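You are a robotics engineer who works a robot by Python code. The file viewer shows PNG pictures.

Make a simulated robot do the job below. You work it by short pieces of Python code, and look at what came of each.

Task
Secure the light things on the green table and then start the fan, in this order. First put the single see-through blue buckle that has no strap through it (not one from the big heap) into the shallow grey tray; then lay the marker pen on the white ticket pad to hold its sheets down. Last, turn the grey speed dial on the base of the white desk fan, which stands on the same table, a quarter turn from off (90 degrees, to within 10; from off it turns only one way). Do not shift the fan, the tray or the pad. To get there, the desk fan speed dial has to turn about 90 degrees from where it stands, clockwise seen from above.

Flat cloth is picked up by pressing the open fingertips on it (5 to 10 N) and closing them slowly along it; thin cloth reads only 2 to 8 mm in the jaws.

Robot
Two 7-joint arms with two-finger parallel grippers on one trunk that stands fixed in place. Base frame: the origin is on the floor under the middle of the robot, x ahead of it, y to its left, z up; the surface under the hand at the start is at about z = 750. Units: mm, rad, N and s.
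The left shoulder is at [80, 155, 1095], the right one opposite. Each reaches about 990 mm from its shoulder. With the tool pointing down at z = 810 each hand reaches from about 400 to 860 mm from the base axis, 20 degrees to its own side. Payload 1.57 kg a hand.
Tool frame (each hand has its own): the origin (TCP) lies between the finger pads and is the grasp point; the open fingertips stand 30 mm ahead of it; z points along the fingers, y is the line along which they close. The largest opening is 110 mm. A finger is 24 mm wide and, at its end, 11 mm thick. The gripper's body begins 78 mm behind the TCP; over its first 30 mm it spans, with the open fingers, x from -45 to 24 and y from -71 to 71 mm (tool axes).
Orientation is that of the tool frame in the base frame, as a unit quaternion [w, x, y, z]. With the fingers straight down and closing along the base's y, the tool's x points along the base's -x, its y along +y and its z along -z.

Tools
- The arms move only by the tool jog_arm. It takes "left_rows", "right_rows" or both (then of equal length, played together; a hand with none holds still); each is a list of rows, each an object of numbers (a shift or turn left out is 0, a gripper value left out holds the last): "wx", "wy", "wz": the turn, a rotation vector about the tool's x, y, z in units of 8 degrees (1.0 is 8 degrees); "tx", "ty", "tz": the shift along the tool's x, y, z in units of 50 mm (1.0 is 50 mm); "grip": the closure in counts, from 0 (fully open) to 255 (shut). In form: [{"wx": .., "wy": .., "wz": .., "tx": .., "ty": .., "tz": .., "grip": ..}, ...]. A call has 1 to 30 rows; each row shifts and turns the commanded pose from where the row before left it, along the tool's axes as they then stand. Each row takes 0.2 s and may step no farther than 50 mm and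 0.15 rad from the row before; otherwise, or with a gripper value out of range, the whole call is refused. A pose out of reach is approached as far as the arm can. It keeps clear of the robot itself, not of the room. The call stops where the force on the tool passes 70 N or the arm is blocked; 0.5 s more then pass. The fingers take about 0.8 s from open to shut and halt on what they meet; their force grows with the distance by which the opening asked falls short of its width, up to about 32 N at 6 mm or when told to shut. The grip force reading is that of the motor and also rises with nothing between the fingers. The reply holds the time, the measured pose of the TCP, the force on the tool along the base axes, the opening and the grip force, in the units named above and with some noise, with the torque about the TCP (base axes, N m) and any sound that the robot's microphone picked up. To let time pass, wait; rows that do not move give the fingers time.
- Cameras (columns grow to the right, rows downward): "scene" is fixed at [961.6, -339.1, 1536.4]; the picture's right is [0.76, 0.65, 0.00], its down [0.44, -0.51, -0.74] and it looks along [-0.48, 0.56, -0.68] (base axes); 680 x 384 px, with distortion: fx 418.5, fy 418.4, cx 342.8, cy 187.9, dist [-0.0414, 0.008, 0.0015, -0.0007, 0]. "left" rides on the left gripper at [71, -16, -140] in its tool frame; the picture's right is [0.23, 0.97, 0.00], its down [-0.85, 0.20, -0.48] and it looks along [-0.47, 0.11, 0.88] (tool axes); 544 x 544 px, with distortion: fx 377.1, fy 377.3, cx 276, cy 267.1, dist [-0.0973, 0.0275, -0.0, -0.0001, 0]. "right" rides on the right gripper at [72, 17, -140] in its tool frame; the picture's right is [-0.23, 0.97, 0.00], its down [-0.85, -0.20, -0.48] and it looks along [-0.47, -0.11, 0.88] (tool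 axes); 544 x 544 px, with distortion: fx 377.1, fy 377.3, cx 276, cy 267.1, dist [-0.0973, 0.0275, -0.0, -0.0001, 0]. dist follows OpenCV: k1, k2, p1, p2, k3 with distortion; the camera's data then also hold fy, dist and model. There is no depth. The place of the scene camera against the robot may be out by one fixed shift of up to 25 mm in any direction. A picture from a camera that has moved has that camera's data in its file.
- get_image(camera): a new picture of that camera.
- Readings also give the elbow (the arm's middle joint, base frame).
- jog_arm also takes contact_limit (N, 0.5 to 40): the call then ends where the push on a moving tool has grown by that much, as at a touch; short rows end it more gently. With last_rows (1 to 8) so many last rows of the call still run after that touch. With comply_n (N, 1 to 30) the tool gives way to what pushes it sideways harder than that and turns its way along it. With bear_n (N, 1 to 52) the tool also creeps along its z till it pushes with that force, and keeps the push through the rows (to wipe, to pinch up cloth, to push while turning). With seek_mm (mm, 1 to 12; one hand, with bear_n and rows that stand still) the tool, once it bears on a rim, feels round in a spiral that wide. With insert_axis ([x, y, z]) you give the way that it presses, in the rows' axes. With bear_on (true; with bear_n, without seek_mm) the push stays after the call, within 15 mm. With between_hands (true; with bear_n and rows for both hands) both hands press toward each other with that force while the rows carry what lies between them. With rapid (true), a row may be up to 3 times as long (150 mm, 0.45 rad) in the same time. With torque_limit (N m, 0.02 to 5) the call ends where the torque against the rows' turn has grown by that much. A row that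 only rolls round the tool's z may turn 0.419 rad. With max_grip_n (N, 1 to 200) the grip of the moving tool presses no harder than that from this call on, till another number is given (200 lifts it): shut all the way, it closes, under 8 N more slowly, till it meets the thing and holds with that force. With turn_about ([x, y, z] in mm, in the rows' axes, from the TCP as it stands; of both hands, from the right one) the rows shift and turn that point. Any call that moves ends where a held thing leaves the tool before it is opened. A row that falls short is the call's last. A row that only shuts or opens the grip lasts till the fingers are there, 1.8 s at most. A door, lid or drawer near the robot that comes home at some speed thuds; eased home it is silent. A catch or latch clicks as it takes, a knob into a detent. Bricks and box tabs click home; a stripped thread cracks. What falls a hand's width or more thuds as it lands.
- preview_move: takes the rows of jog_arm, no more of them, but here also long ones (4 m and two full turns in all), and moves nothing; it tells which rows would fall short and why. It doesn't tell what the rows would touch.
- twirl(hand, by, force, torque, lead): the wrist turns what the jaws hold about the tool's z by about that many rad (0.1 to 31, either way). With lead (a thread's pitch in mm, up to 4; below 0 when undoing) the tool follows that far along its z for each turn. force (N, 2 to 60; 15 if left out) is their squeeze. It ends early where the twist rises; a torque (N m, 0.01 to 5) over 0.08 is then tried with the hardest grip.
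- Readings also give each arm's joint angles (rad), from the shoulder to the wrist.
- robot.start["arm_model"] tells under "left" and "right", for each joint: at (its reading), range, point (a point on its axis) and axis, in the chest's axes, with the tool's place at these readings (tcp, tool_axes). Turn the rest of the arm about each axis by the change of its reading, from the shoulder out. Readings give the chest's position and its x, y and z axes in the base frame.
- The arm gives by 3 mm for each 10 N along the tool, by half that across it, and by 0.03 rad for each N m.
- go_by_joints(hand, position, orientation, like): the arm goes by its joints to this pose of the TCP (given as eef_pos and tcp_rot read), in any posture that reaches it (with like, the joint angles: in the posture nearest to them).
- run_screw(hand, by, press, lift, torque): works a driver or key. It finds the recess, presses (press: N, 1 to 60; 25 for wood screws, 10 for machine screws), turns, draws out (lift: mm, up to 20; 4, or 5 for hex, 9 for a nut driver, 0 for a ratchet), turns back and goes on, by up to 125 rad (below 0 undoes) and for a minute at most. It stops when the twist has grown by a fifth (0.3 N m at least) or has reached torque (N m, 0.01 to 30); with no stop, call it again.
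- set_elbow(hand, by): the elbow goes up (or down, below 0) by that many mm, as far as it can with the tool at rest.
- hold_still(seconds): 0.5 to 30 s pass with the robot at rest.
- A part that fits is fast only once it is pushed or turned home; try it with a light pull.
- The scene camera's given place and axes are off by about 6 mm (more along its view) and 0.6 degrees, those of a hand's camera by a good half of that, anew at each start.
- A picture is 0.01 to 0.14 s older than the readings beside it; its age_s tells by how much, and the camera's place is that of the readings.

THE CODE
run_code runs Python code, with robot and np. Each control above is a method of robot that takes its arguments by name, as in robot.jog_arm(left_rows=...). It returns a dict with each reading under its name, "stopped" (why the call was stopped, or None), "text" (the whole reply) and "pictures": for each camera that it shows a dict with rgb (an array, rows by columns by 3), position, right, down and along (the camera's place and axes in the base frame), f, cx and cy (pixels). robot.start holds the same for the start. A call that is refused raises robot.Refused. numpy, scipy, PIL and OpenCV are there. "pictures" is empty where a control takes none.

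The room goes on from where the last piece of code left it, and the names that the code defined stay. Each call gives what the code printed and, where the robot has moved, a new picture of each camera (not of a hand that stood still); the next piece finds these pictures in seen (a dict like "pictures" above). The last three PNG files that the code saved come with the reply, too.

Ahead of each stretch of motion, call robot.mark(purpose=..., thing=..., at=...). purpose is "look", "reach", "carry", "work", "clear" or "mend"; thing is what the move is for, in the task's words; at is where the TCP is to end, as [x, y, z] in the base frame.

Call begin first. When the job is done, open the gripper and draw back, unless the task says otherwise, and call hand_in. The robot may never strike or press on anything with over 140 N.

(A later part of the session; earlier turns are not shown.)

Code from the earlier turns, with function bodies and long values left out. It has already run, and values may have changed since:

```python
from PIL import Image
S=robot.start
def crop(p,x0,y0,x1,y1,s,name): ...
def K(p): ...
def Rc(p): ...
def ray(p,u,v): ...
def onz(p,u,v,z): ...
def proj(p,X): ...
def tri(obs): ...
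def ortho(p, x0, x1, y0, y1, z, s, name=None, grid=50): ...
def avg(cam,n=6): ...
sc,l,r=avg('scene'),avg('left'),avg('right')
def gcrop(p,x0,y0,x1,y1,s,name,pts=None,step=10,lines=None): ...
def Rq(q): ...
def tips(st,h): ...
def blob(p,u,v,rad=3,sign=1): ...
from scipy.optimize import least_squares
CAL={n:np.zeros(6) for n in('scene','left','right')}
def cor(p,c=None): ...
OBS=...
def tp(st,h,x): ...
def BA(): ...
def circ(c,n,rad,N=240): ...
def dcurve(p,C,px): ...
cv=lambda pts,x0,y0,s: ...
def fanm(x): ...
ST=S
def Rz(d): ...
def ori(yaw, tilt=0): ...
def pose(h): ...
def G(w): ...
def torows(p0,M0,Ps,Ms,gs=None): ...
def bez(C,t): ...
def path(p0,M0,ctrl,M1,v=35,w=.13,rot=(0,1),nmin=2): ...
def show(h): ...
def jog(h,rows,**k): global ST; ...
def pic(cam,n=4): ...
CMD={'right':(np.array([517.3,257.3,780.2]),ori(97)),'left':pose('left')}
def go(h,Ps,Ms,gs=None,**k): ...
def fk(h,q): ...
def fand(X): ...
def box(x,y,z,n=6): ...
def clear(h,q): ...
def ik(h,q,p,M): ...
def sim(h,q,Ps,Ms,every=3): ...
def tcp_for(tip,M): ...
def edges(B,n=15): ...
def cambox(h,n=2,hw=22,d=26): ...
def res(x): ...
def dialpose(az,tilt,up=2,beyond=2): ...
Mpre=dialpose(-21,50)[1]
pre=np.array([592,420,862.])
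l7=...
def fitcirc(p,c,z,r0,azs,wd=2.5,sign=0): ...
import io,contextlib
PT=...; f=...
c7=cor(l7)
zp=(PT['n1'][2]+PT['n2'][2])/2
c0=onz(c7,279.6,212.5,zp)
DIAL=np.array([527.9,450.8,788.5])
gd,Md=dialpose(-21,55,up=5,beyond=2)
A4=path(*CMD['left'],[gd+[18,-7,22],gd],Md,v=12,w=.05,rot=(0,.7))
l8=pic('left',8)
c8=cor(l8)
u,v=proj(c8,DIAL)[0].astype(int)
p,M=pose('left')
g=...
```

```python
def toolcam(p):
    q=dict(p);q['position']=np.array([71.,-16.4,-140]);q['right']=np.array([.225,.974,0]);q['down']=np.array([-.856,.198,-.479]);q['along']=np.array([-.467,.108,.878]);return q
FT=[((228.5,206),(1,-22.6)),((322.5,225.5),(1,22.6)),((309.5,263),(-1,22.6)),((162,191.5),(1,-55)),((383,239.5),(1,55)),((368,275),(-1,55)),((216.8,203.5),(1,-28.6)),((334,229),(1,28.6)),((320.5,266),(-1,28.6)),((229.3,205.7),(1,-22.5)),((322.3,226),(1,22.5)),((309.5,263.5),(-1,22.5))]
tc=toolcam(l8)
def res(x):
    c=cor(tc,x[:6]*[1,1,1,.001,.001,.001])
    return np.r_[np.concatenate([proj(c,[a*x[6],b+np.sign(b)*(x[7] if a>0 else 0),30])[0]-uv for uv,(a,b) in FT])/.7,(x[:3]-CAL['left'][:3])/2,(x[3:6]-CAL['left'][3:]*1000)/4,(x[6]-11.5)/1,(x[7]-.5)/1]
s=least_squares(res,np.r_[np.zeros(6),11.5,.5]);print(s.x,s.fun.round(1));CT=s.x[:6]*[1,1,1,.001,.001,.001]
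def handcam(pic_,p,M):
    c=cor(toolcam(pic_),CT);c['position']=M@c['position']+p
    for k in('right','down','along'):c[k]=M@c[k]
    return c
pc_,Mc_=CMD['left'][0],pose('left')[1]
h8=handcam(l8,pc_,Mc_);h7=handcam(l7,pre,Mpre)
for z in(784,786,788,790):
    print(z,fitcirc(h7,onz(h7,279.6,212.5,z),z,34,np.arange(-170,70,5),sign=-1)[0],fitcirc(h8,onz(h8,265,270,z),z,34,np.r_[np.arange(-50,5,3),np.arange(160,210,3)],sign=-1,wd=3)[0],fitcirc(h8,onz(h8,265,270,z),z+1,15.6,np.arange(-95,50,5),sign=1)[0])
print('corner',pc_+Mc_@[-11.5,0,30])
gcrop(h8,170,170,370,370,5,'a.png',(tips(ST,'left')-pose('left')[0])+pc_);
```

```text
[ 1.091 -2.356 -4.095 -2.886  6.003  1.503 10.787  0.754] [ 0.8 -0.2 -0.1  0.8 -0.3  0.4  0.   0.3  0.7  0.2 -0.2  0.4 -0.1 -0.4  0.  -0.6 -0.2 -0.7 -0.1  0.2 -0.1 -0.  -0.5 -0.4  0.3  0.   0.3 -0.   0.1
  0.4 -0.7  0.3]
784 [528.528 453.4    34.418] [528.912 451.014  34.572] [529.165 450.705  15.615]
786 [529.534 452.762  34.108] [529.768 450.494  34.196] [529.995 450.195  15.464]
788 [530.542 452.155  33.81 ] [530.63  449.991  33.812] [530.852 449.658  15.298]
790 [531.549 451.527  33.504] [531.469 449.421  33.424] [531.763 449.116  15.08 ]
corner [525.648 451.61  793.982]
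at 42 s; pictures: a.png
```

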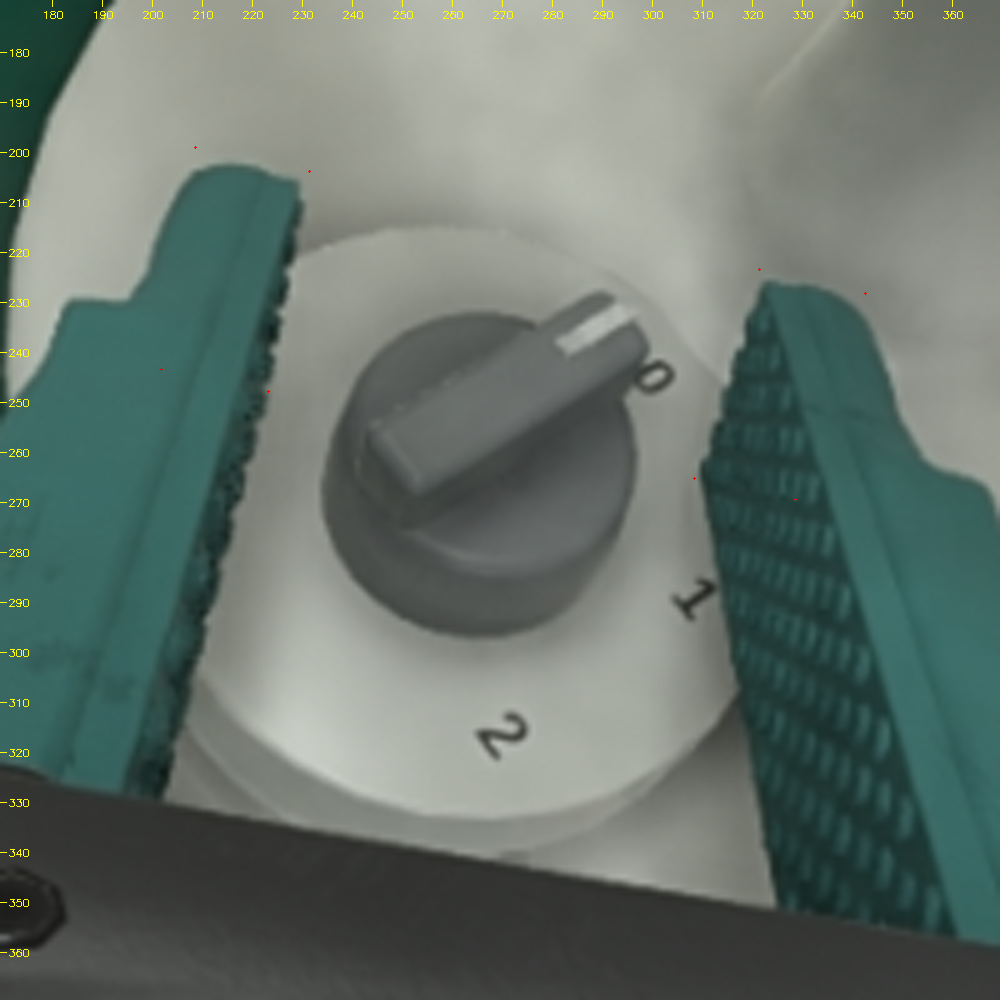

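```python
DIAL=np.array([530.2,450.2,787.])
gd,Md=dialpose(-21,55,up=3.5,beyond=2.5)
robot.mark(purpose='reach',thing='grey speed dial of the desk fan',at=[float(x) for x in gd])
go('left',[gd]*5,[Md]*5,[None,255,255,255,255],max_grip_n=26)
print(ST['text'])
def look(name='a.png'):
    p=pic('left',6);h=handcam(p,CMD['left'][0],pose('left')[1])
    az=np.degrees(np.arctan2(-CMD['left'][1][1,2],-CMD['left'][1][0,2]))
    print('az',az,'plate',fitcirc(h,DIAL,787,34,az+np.r_[np.arange(-18,18,2),np.arange(165,205,2)],sign=-1,wd=3.5),'foot',fitcirc(h,DIAL,788,15.4,az+np.arange(-55,55,4),sign=1,wd=3))
    a=gcrop(h,170,170,370,370,4,None);b=ortho(h,480,580,400,500,787,8,None,10)
    Image.fromarray(np.hstack([a,b])).save(name);return h
h9=look()
```

```text
left t 44.0 stopped None pos [542.1 444.5 818.7] x [-0.536  0.205  0.819] z [-0.765  0.293 -0.573] F [0.4, 2.0, -0.8] T [0.0, -0.09, -0.07] w 30.5 gf 25.2 q [0.293, 1.269, -0.136, 0.951, -0.572, 1.688, -0.503] elbow [445.6, 284.1, 1155.3]
time: 44.0
left_eef_pos: [542.1, 444.5, 818.7]
left_tcp_rot: [-0.454, 0.161, 0.872, 0.084]
left_contact_force: [0.4, 2.0, -0.8]
left_mean force: [0.94, 2.2, -0.14]
left_torque: [0.0, -0.09, -0.07]
left_gripper_width: 30.5
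left_grip_force: 25.2
left_joint angles: [0.293, 1.269, -0.136, 0.951, -0.572, 1.688, -0.503]
left_elbow: [445.6, 284.1, 1155.3]
right_eef_pos: [541.2, -99.6, 961.2]
right_tcp_rot: [0.001, -0.611, 0.792, -0.001]
right_contact_force: [0.5, -0.2, 0.7]
right_mean force: [-0.03, -0.01, 0.2]
right_torque: [-0.01, -0.06, 0.0]
right_gripper_width: 35.5
right_grip_force: 0.0
right_joint angles: [0.058, 0.459, 0.267, 1.977, -0.394, 0.784, -0.841]
right_elbow: [288.7, -210.3, 1424.0]
left joints allow a turn about the tool's z of: [2.618, -4.189]
chest position: [84.5, 0.6, 1094.1]
chest axes: [[1.0, 0.0, -0.0039], [0.0, 1.0, -0.0007], [0.0039, 0.0007, 1.0]]
az -20.999999999999993 plate (array([530.975, 449.375,  33.777]), np.float64(0.11793717594621711)) foot (array([531.049, 449.745,  15.514]), np.float64(0.058865484129484))
at 44 s; pictures: scene, left, a.png
```

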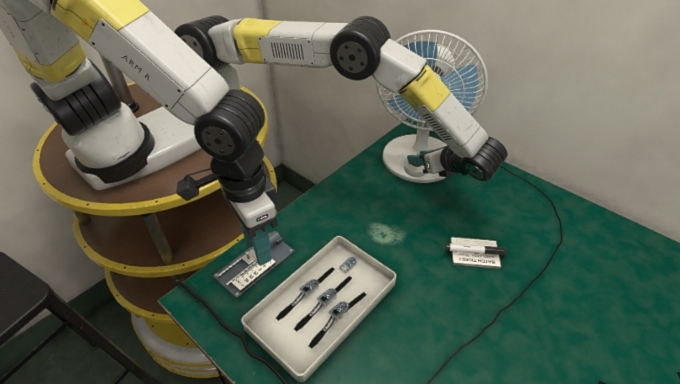

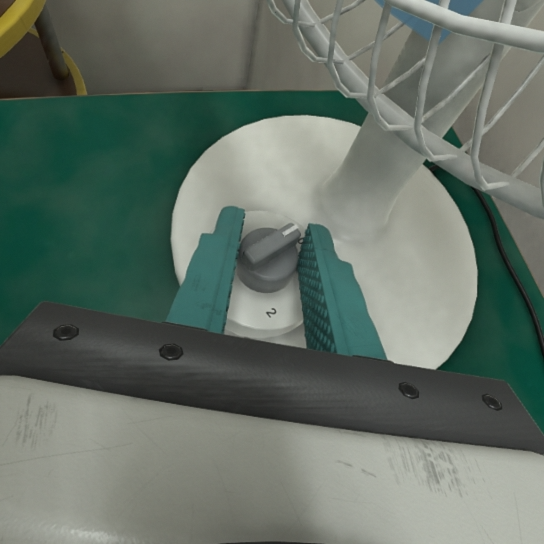

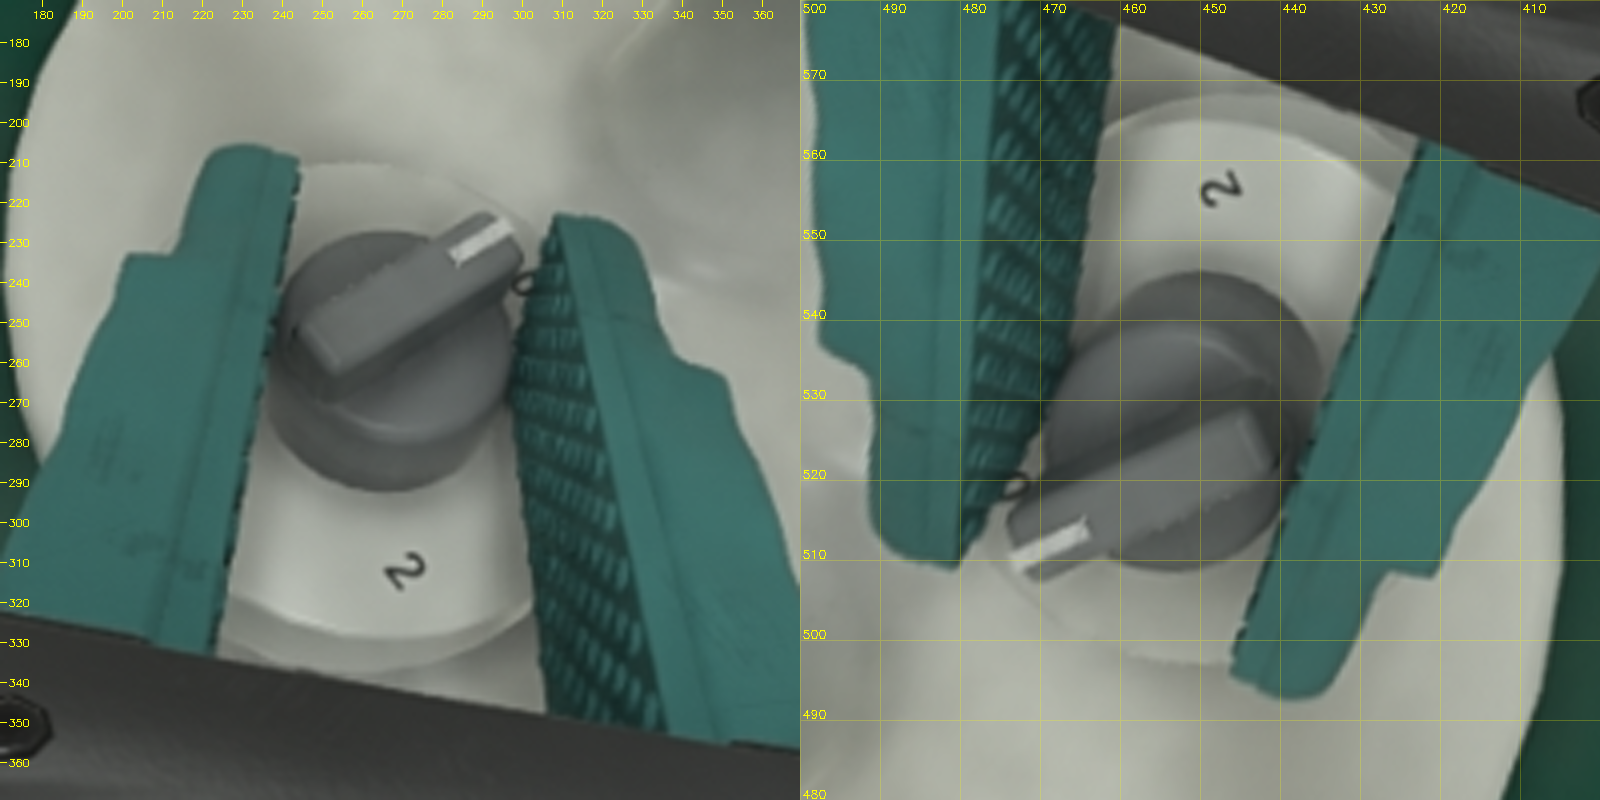

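```python
DIAL=np.array([530.6,450.0,787.]);off=np.array([.1,.3,0])
def arc(an): return [DIAL+off+Rz(-a)@(gd-DIAL) for a in an],[Rz(-a)@Md for a in an]
robot.mark(purpose='work',thing='grey speed dial of the desk fan, a quarter turn clockwise',at=[float(x) for x in arc([90])[0][0]])
an=[1.5,4.5,8.5,13,17.5,22,26.5,31,35.5,40,43.5,45]
go('left',*arc(an),contact_limit=7)
print([x for x in ST['text'].split('\n') if not x.startswith(('left_','right_','chest'))])
print(clear('left',ST['left_joint angles']))
h10=look()
```

```text
left t 46.8 stopped None pos [533.5 435.1 818.1] x [-0.233  0.52   0.822] z [-0.331  0.752 -0.57 ] F [0.2, 2.4, 0.2] T [0.05, -0.02, -0.01] w 30.8 gf 24.6 q [0.089, 1.021, -0.183, 1.663, -1.096, 1.117, -0.468] elbow [431.9, 220.3, 1258.0]
['time: 46.8', "left joints allow a turn about the tool's z of: [2.618, -4.887]"]
{'body': np.float64(64.74172027662118), 'cam': np.float64(59.46497788754663), 'cab': np.float64(113.33563956907628), 'fing': np.float64(60.46775068299923), 'wrist': np.float64(79.26005499416519), 'fore': np.float64(132.42283825526894), 'elb': np.float64(124.80738176610697)}
az -66.0 plate (array([531.287, 448.809,  32.597]), np.float64(0.10703112862207576)) foot (array([530.749, 450.118,  15.603]), np.float64(0.03441125936083189))
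at 47 s; pictures: scene, left, a.png
```

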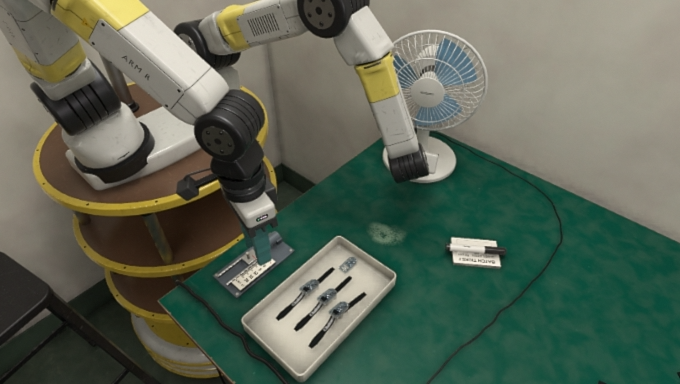

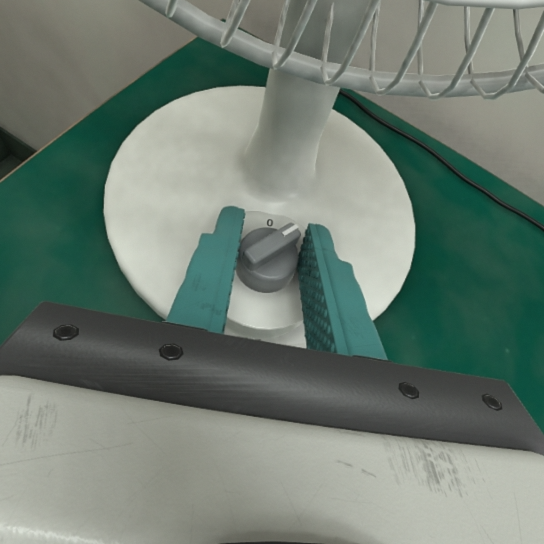

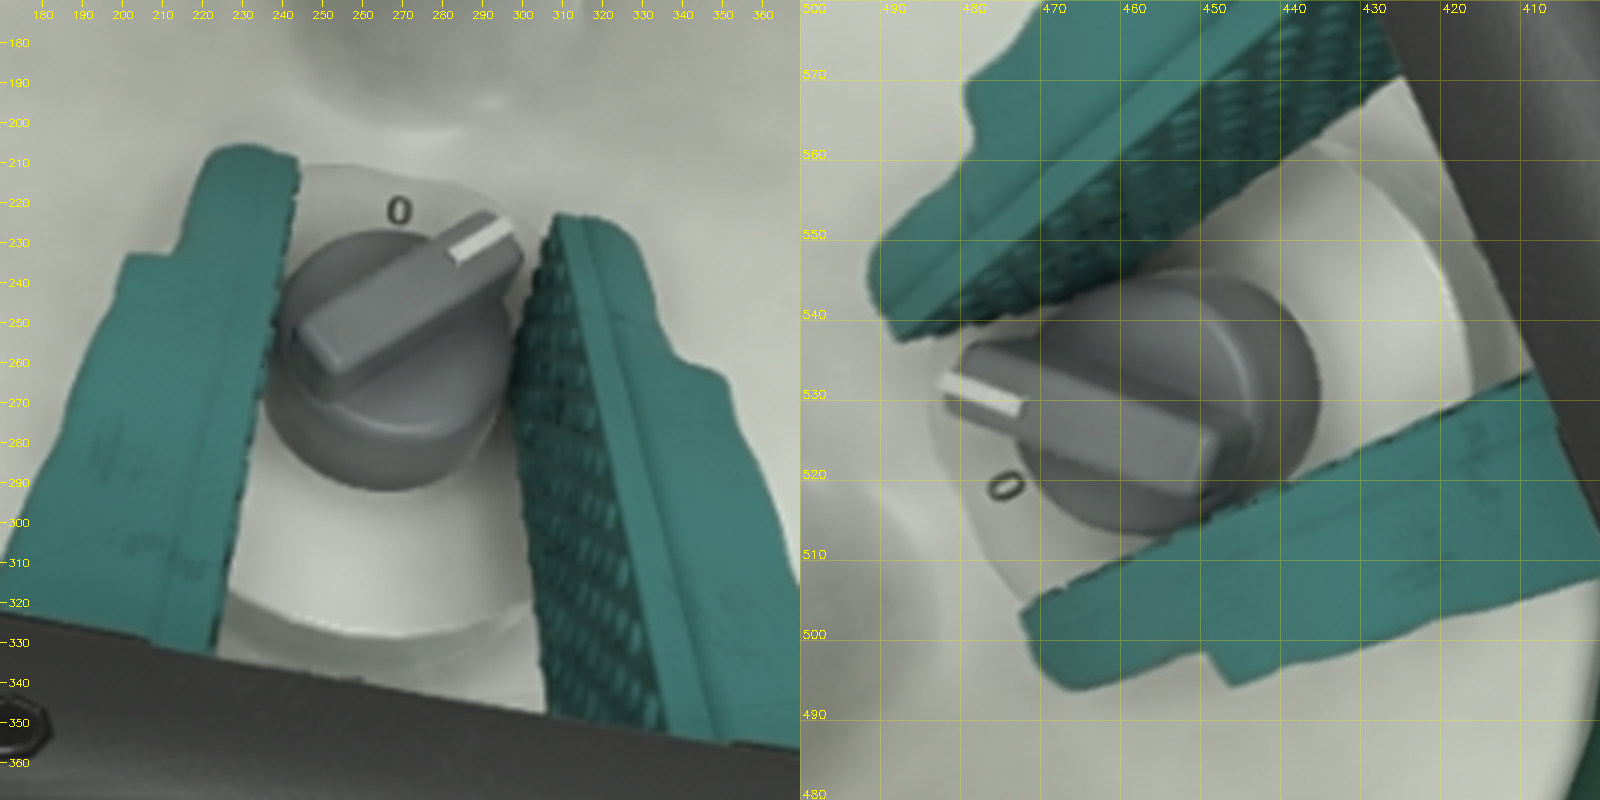

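```python
off=np.array([.1,.5,0])
an=[46.5,49.5,53.5,58,62.5,67,71.5,76,80,83.5,86.5,88.8,90]
q=sim('left',ST['left_joint angles'],*arc(an),every=6)
assert min(clear('left',q).values())>12
go('left',*arc(an),contact_limit=6)
print([x for x in ST['text'].split('\n') if not x.startswith(('left_','right_','chest'))])
print(clear('left',ST['left_joint angles']))
h11=look()
```

```text
0 [536. 437. 818.] e0.000 [ 0.09  1.03 -0.18  1.66 -1.11  1.1  -0.48] elb [ 435.  220. 1257.] [('cam', 59), ('fing', 62), ('body', 65)]
6 [530. 436. 818.] e0.000 [-0.01  0.95 -0.3   1.99 -1.62  0.85 -0.23] elb [ 422.  193. 1290.] [('cam', 41), ('body', 47), ('fing', 54)]
12 [525. 437. 818.] e0.001 [ 0.01  0.91 -0.34  2.19 -2.18  0.85  0.04] elb [ 414.  203. 1301.] [('cam', 20), ('body', 30), ('fing', 44)]
left t 52.3 stopped None pos [522.  435.2 819.8] x [0.202 0.536 0.82 ] z [ 0.292  0.766 -0.573] F [-2.0, 2.8, 0.4] T [0.04, -0.06, 0.0] w 30.8 gf 24.8 q [0.007, 0.902, -0.335, 2.211, -2.18, 0.866, 0.056] elbow [410.1, 205.0, 1304.2]
['time: 52.3', "left joints allow a turn about the tool's z of: [4.189, -4.189]", 'heard: click']
{'body': np.float64(30.425115759236373), 'cam': np.float64(19.72488736521077), 'cab': np.float64(88.26359703407917), 'fing': np.float64(42.631315502501884), 'wrist': np.float64(47.09485758242981), 'fore': np.float64(98.76659644150902), 'elb': np.float64(139.30877920546692)}
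az -110.99999999999999 plate (array([530.729, 450.206,  33.657]), np.float64(0.10692984547618778)) foot (array([530.56 , 450.635,  15.651]), np.float64(0.047256322446441956))
at 53 s; pictures: scene, left, a.png
```

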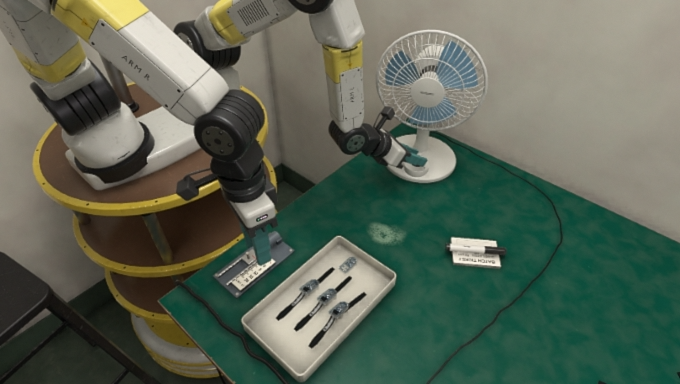

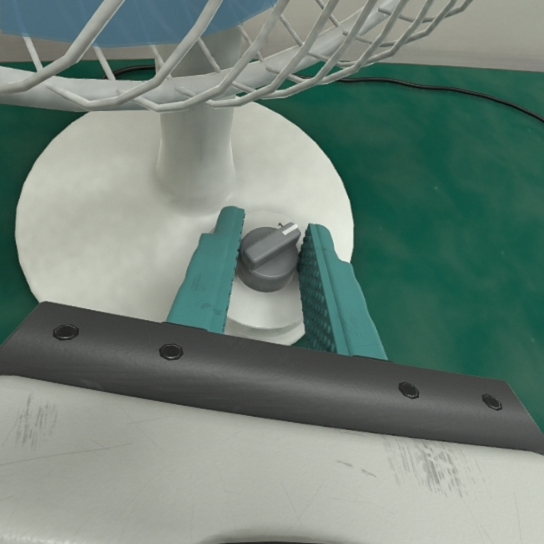

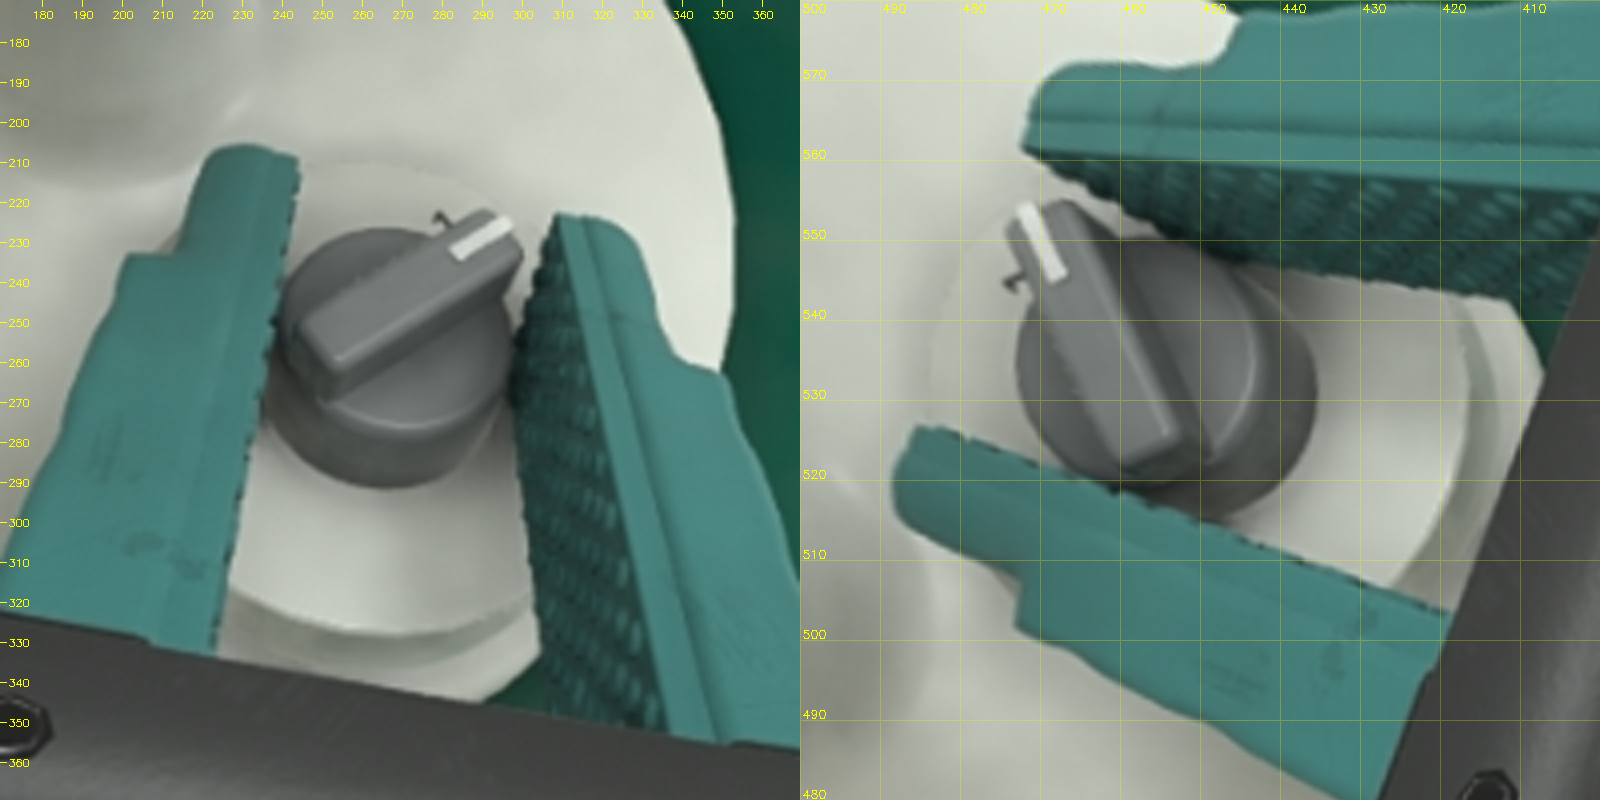

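```python
p0,M0=CMD['left']
endp=np.array([535,290,930.]);Me=dialpose(-100,35)[1]
robot.mark(purpose='clear',thing='grey speed dial of the desk fan',at=[float(x) for x in endp])
go('left',[p0]*2,[M0]*2,[G(50)]*2)
h12=look()
def pointer(h,z=808):
    im=ortho(h,490,570,410,490,z,8,None,0).astype(float).mean(2)
    return im
A5=path(p0,M0,[p0-M0[:,2]*50+[0,0,10],[520,340,895],endp],Me,v=25,rot=(.25,1))
q=sim('left',ST['left_joint angles'],*A5,every=1)
print(robot.preview_move(left_rows=torows(p0,M0,*A5))['text'])
Image.fromarray(np.hstack([ortho(h8,490,570,410,490,808,8,None,10),ortho(h12,490,570,410,490,808,8,None,10)])).save('b.png')
```

```text
left t 54.2 stopped None pos [523.9 434.3 819.9] x [0.203 0.535 0.82 ] z [ 0.293  0.766 -0.572] F [0.9, -0.4, 0.6] T [-0.01, -0.01, -0.01] w 49.5 gf 0.1 q [0.005, 0.901, -0.333, 2.21, -2.175, 0.864, 0.052] elbow [410.7, 203.9, 1305.7]
az -110.99999999999999 plate (array([529.523, 451.487,  33.731]), np.float64(0.0864504335768359)) foot (array([529.6  , 451.64 ,  15.544]), np.float64(0.027174418867148553))
0 [523. 431. 824.] e0.000 [-0.    0.9  -0.33  2.2  -2.16  0.86  0.03] elb [ 410.  200. 1307.] [('cam', 24), ('body', 30), ('fing', 42)]
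1 [520. 418. 835.] e0.000 [-0.04  0.86 -0.33  2.23 -2.12  0.86  0.02] elb [ 403.  191. 1319.] [('body', 34), ('cam', 34), ('fing', 40)]
2 [518. 401. 850.] e0.000 [-0.08  0.82 -0.32  2.26 -2.06  0.86 -0.02] elb [ 393.  181. 1334.] [('fing', 39), ('body', 40), ('cam', 49)]
3 [518. 383. 864.] e0.000 [-0.11  0.76 -0.32  2.26 -1.94  0.8  -0.12] elb [ 377.  175. 1355.] [('fing', 42), ('body', 49), ('cam', 60)]
4 [519. 365. 877.] e0.000 [-0.14  0.7  -0.31  2.25 -1.8   0.75 -0.23] elb [ 361.  170. 1372.] [('fing', 46), ('body', 59), ('cam', 72)]
5 [522. 347. 890.] e0.000 [-0.17  0.65 -0.29  2.23 -1.64  0.72 -0.37] elb [ 346.  168. 1387.] [('fing', 54), ('body', 71), ('cam', 84)]
6 [525. 329. 903.] e0.000 [-0.18  0.61 -0.27  2.2  -1.47  0.71 -0.51] elb [ 332.  168. 1398.] [('fing', 64), ('body', 86), ('cam', 98)]
7 [529. 311. 915.] e0.000 [-0.17  0.57 -0.23  2.17 -1.31  0.72 -0.64] elb [ 321.  171. 1407.] [('fing', 78), ('body', 102), ('cam', 111)]
8 [533. 297. 925.] e0.000 [-0.16  0.54 -0.19  2.13 -1.19  0.75 -0.74] elb [ 314.  174. 1413.] [('fing', 90), ('body', 115), ('cam', 122)]
9 [535. 290. 930.] e0.000 [-0.15  0.53 -0.17  2.12 -1.14  0.76 -0.78] elb [ 310.  176. 1415.] [('fing', 97), ('body', 121), ('cam', 128)]
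every row is in reach
at 57 s; pictures: scene, left, a.png, b.png
```

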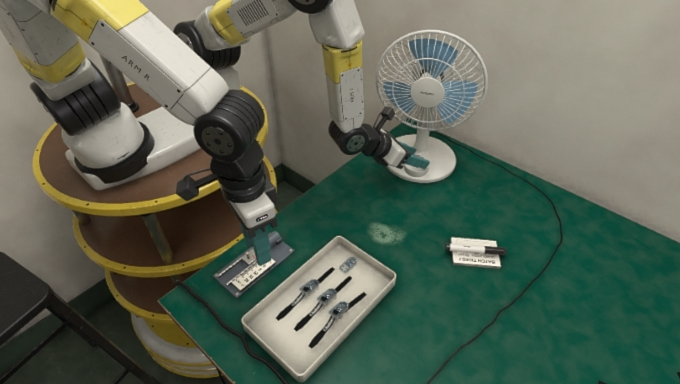

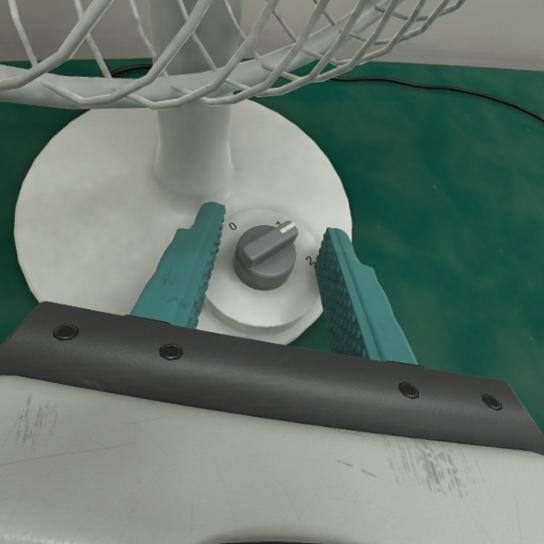

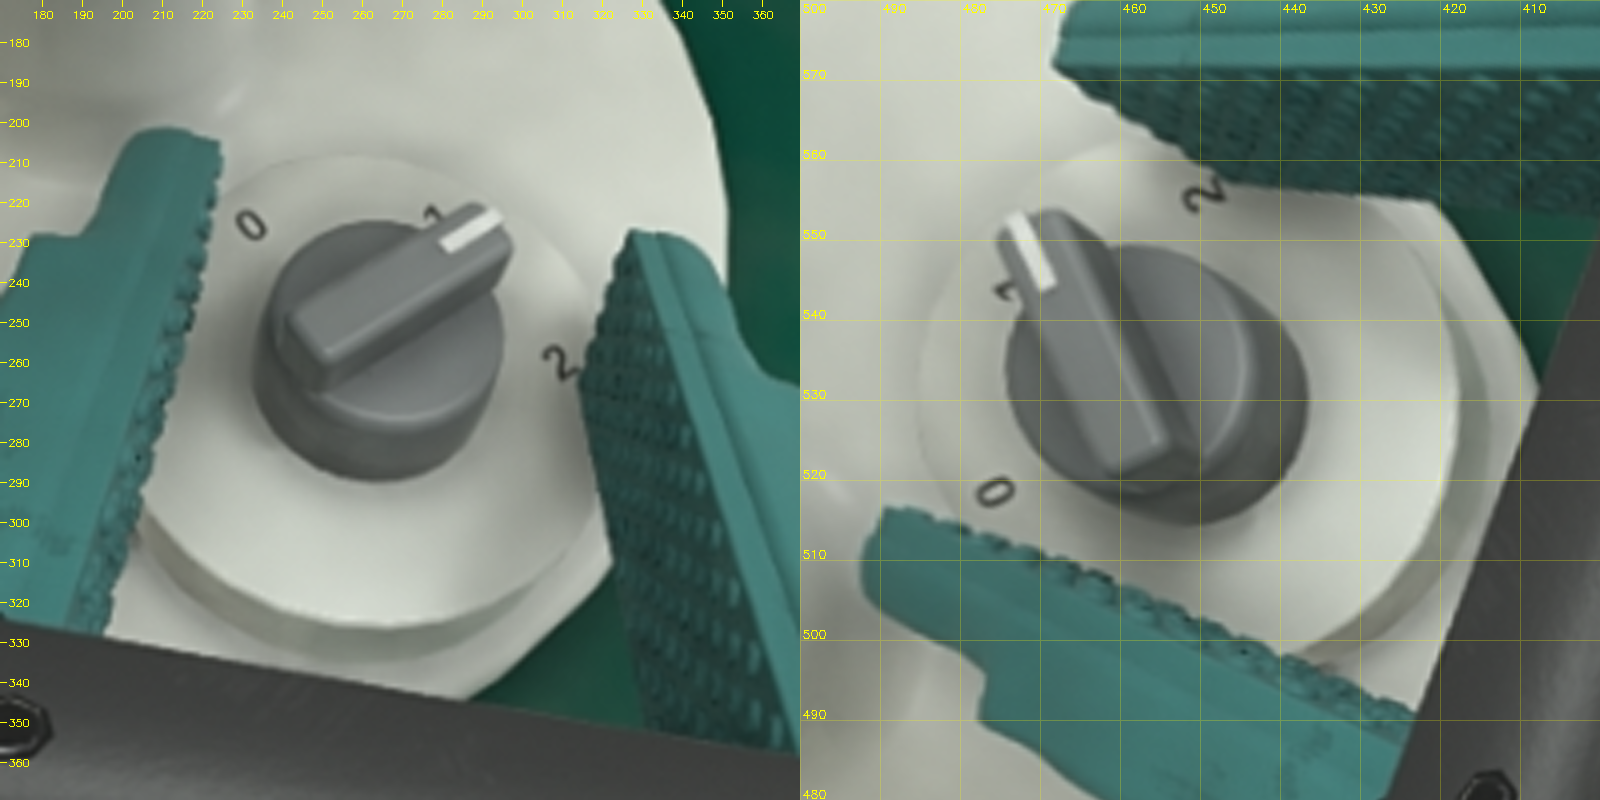

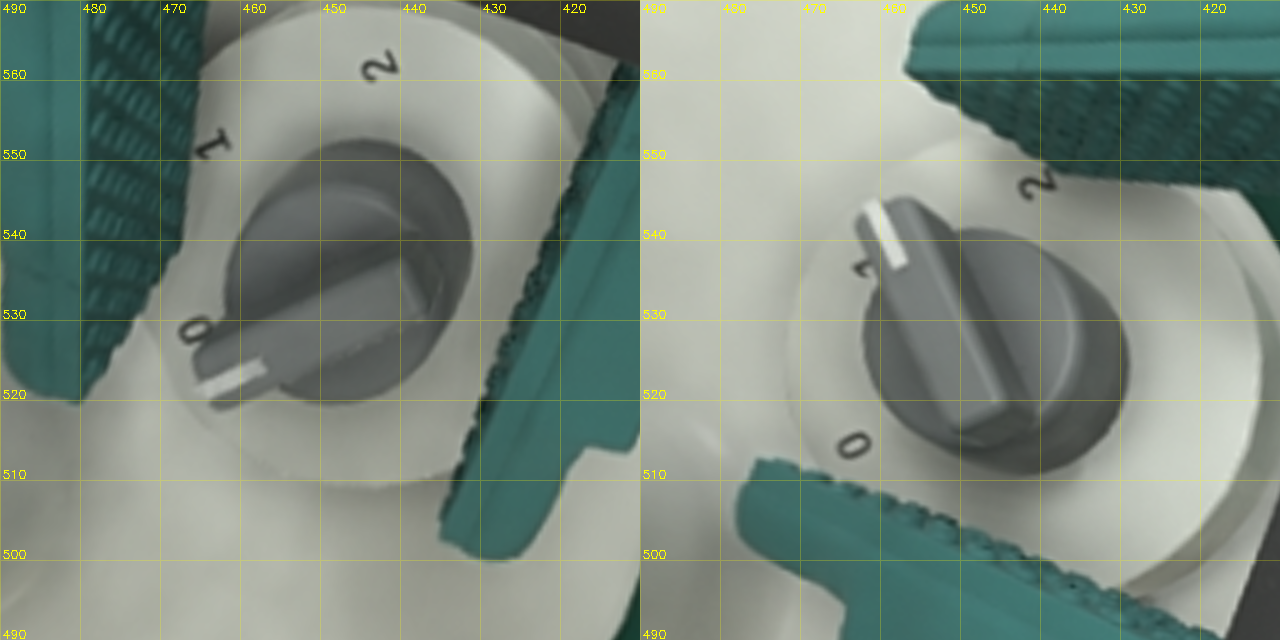

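```python
go('left',*A5)
print([x for x in ST['text'].split('\n') if not x.startswith(('left_','right_','chest'))])
sf=pic('scene',6);lf=pic('left',4);hf=handcam(lf,*CMD['left'])
a=gcrop(sc,230,20,530,384,2,None,None,50);b=gcrop(sf,230,20,530,384,2,None,None,50)
Image.fromarray(np.hstack([a,b,np.clip(np.abs(a.astype(int)-b)*3,0,255).astype('u1')])).save('a.png')
ortho(hf,490,570,410,490,808,8,'b.png',10);
```

```text
left t 61.1 stopped None pos [533.7 287.7 930.8] x [0.143 0.804 0.578] z [ 0.103  0.568 -0.816] F [-0.6, 1.0, -0.1] T [0.03, -0.02, 0.01] w 49.5 gf 0.0 q [-0.15, 0.52, -0.148, 2.133, -1.152, 0.775, -0.757] elbow [306.5, 177.1, 1415.3]
['time: 61.1', "left joints allow a turn about the tool's z of: [2.269, -5.76]"]
at 61 s; pictures: scene, left, a.png, b.png
```

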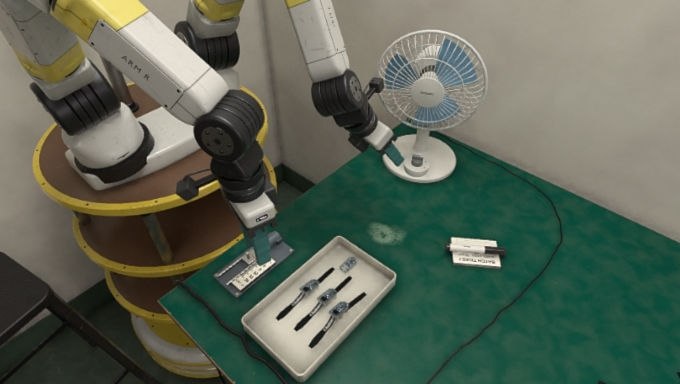

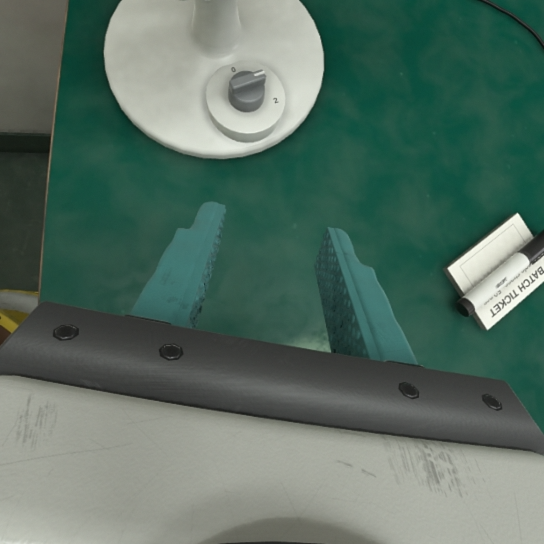

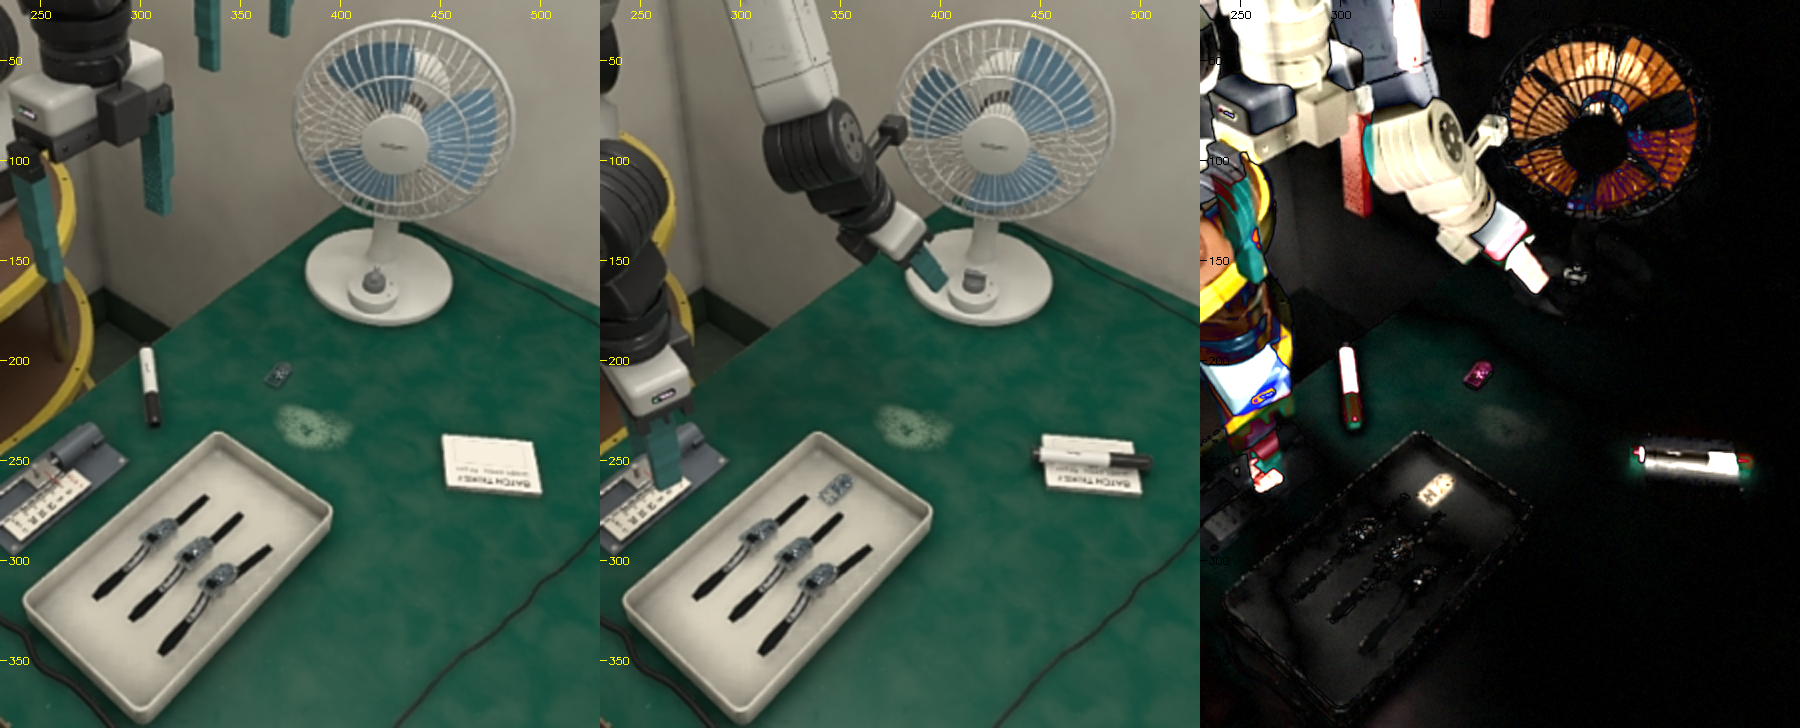

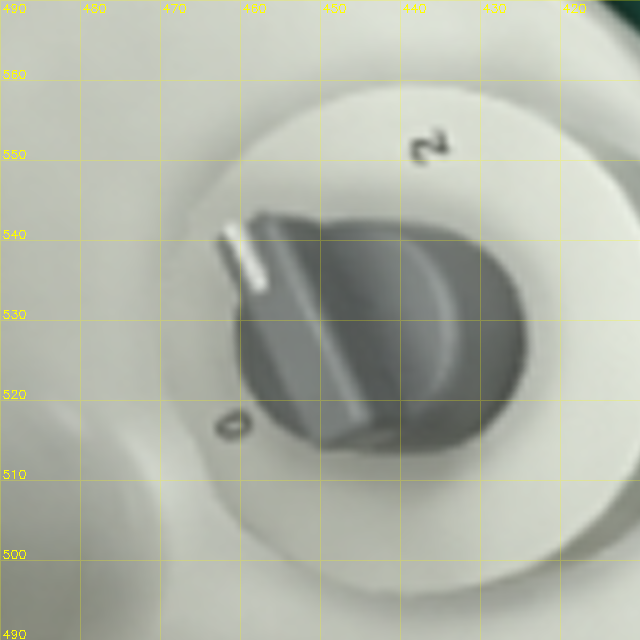

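Request:
hand_in()

```text
Handed in.
```

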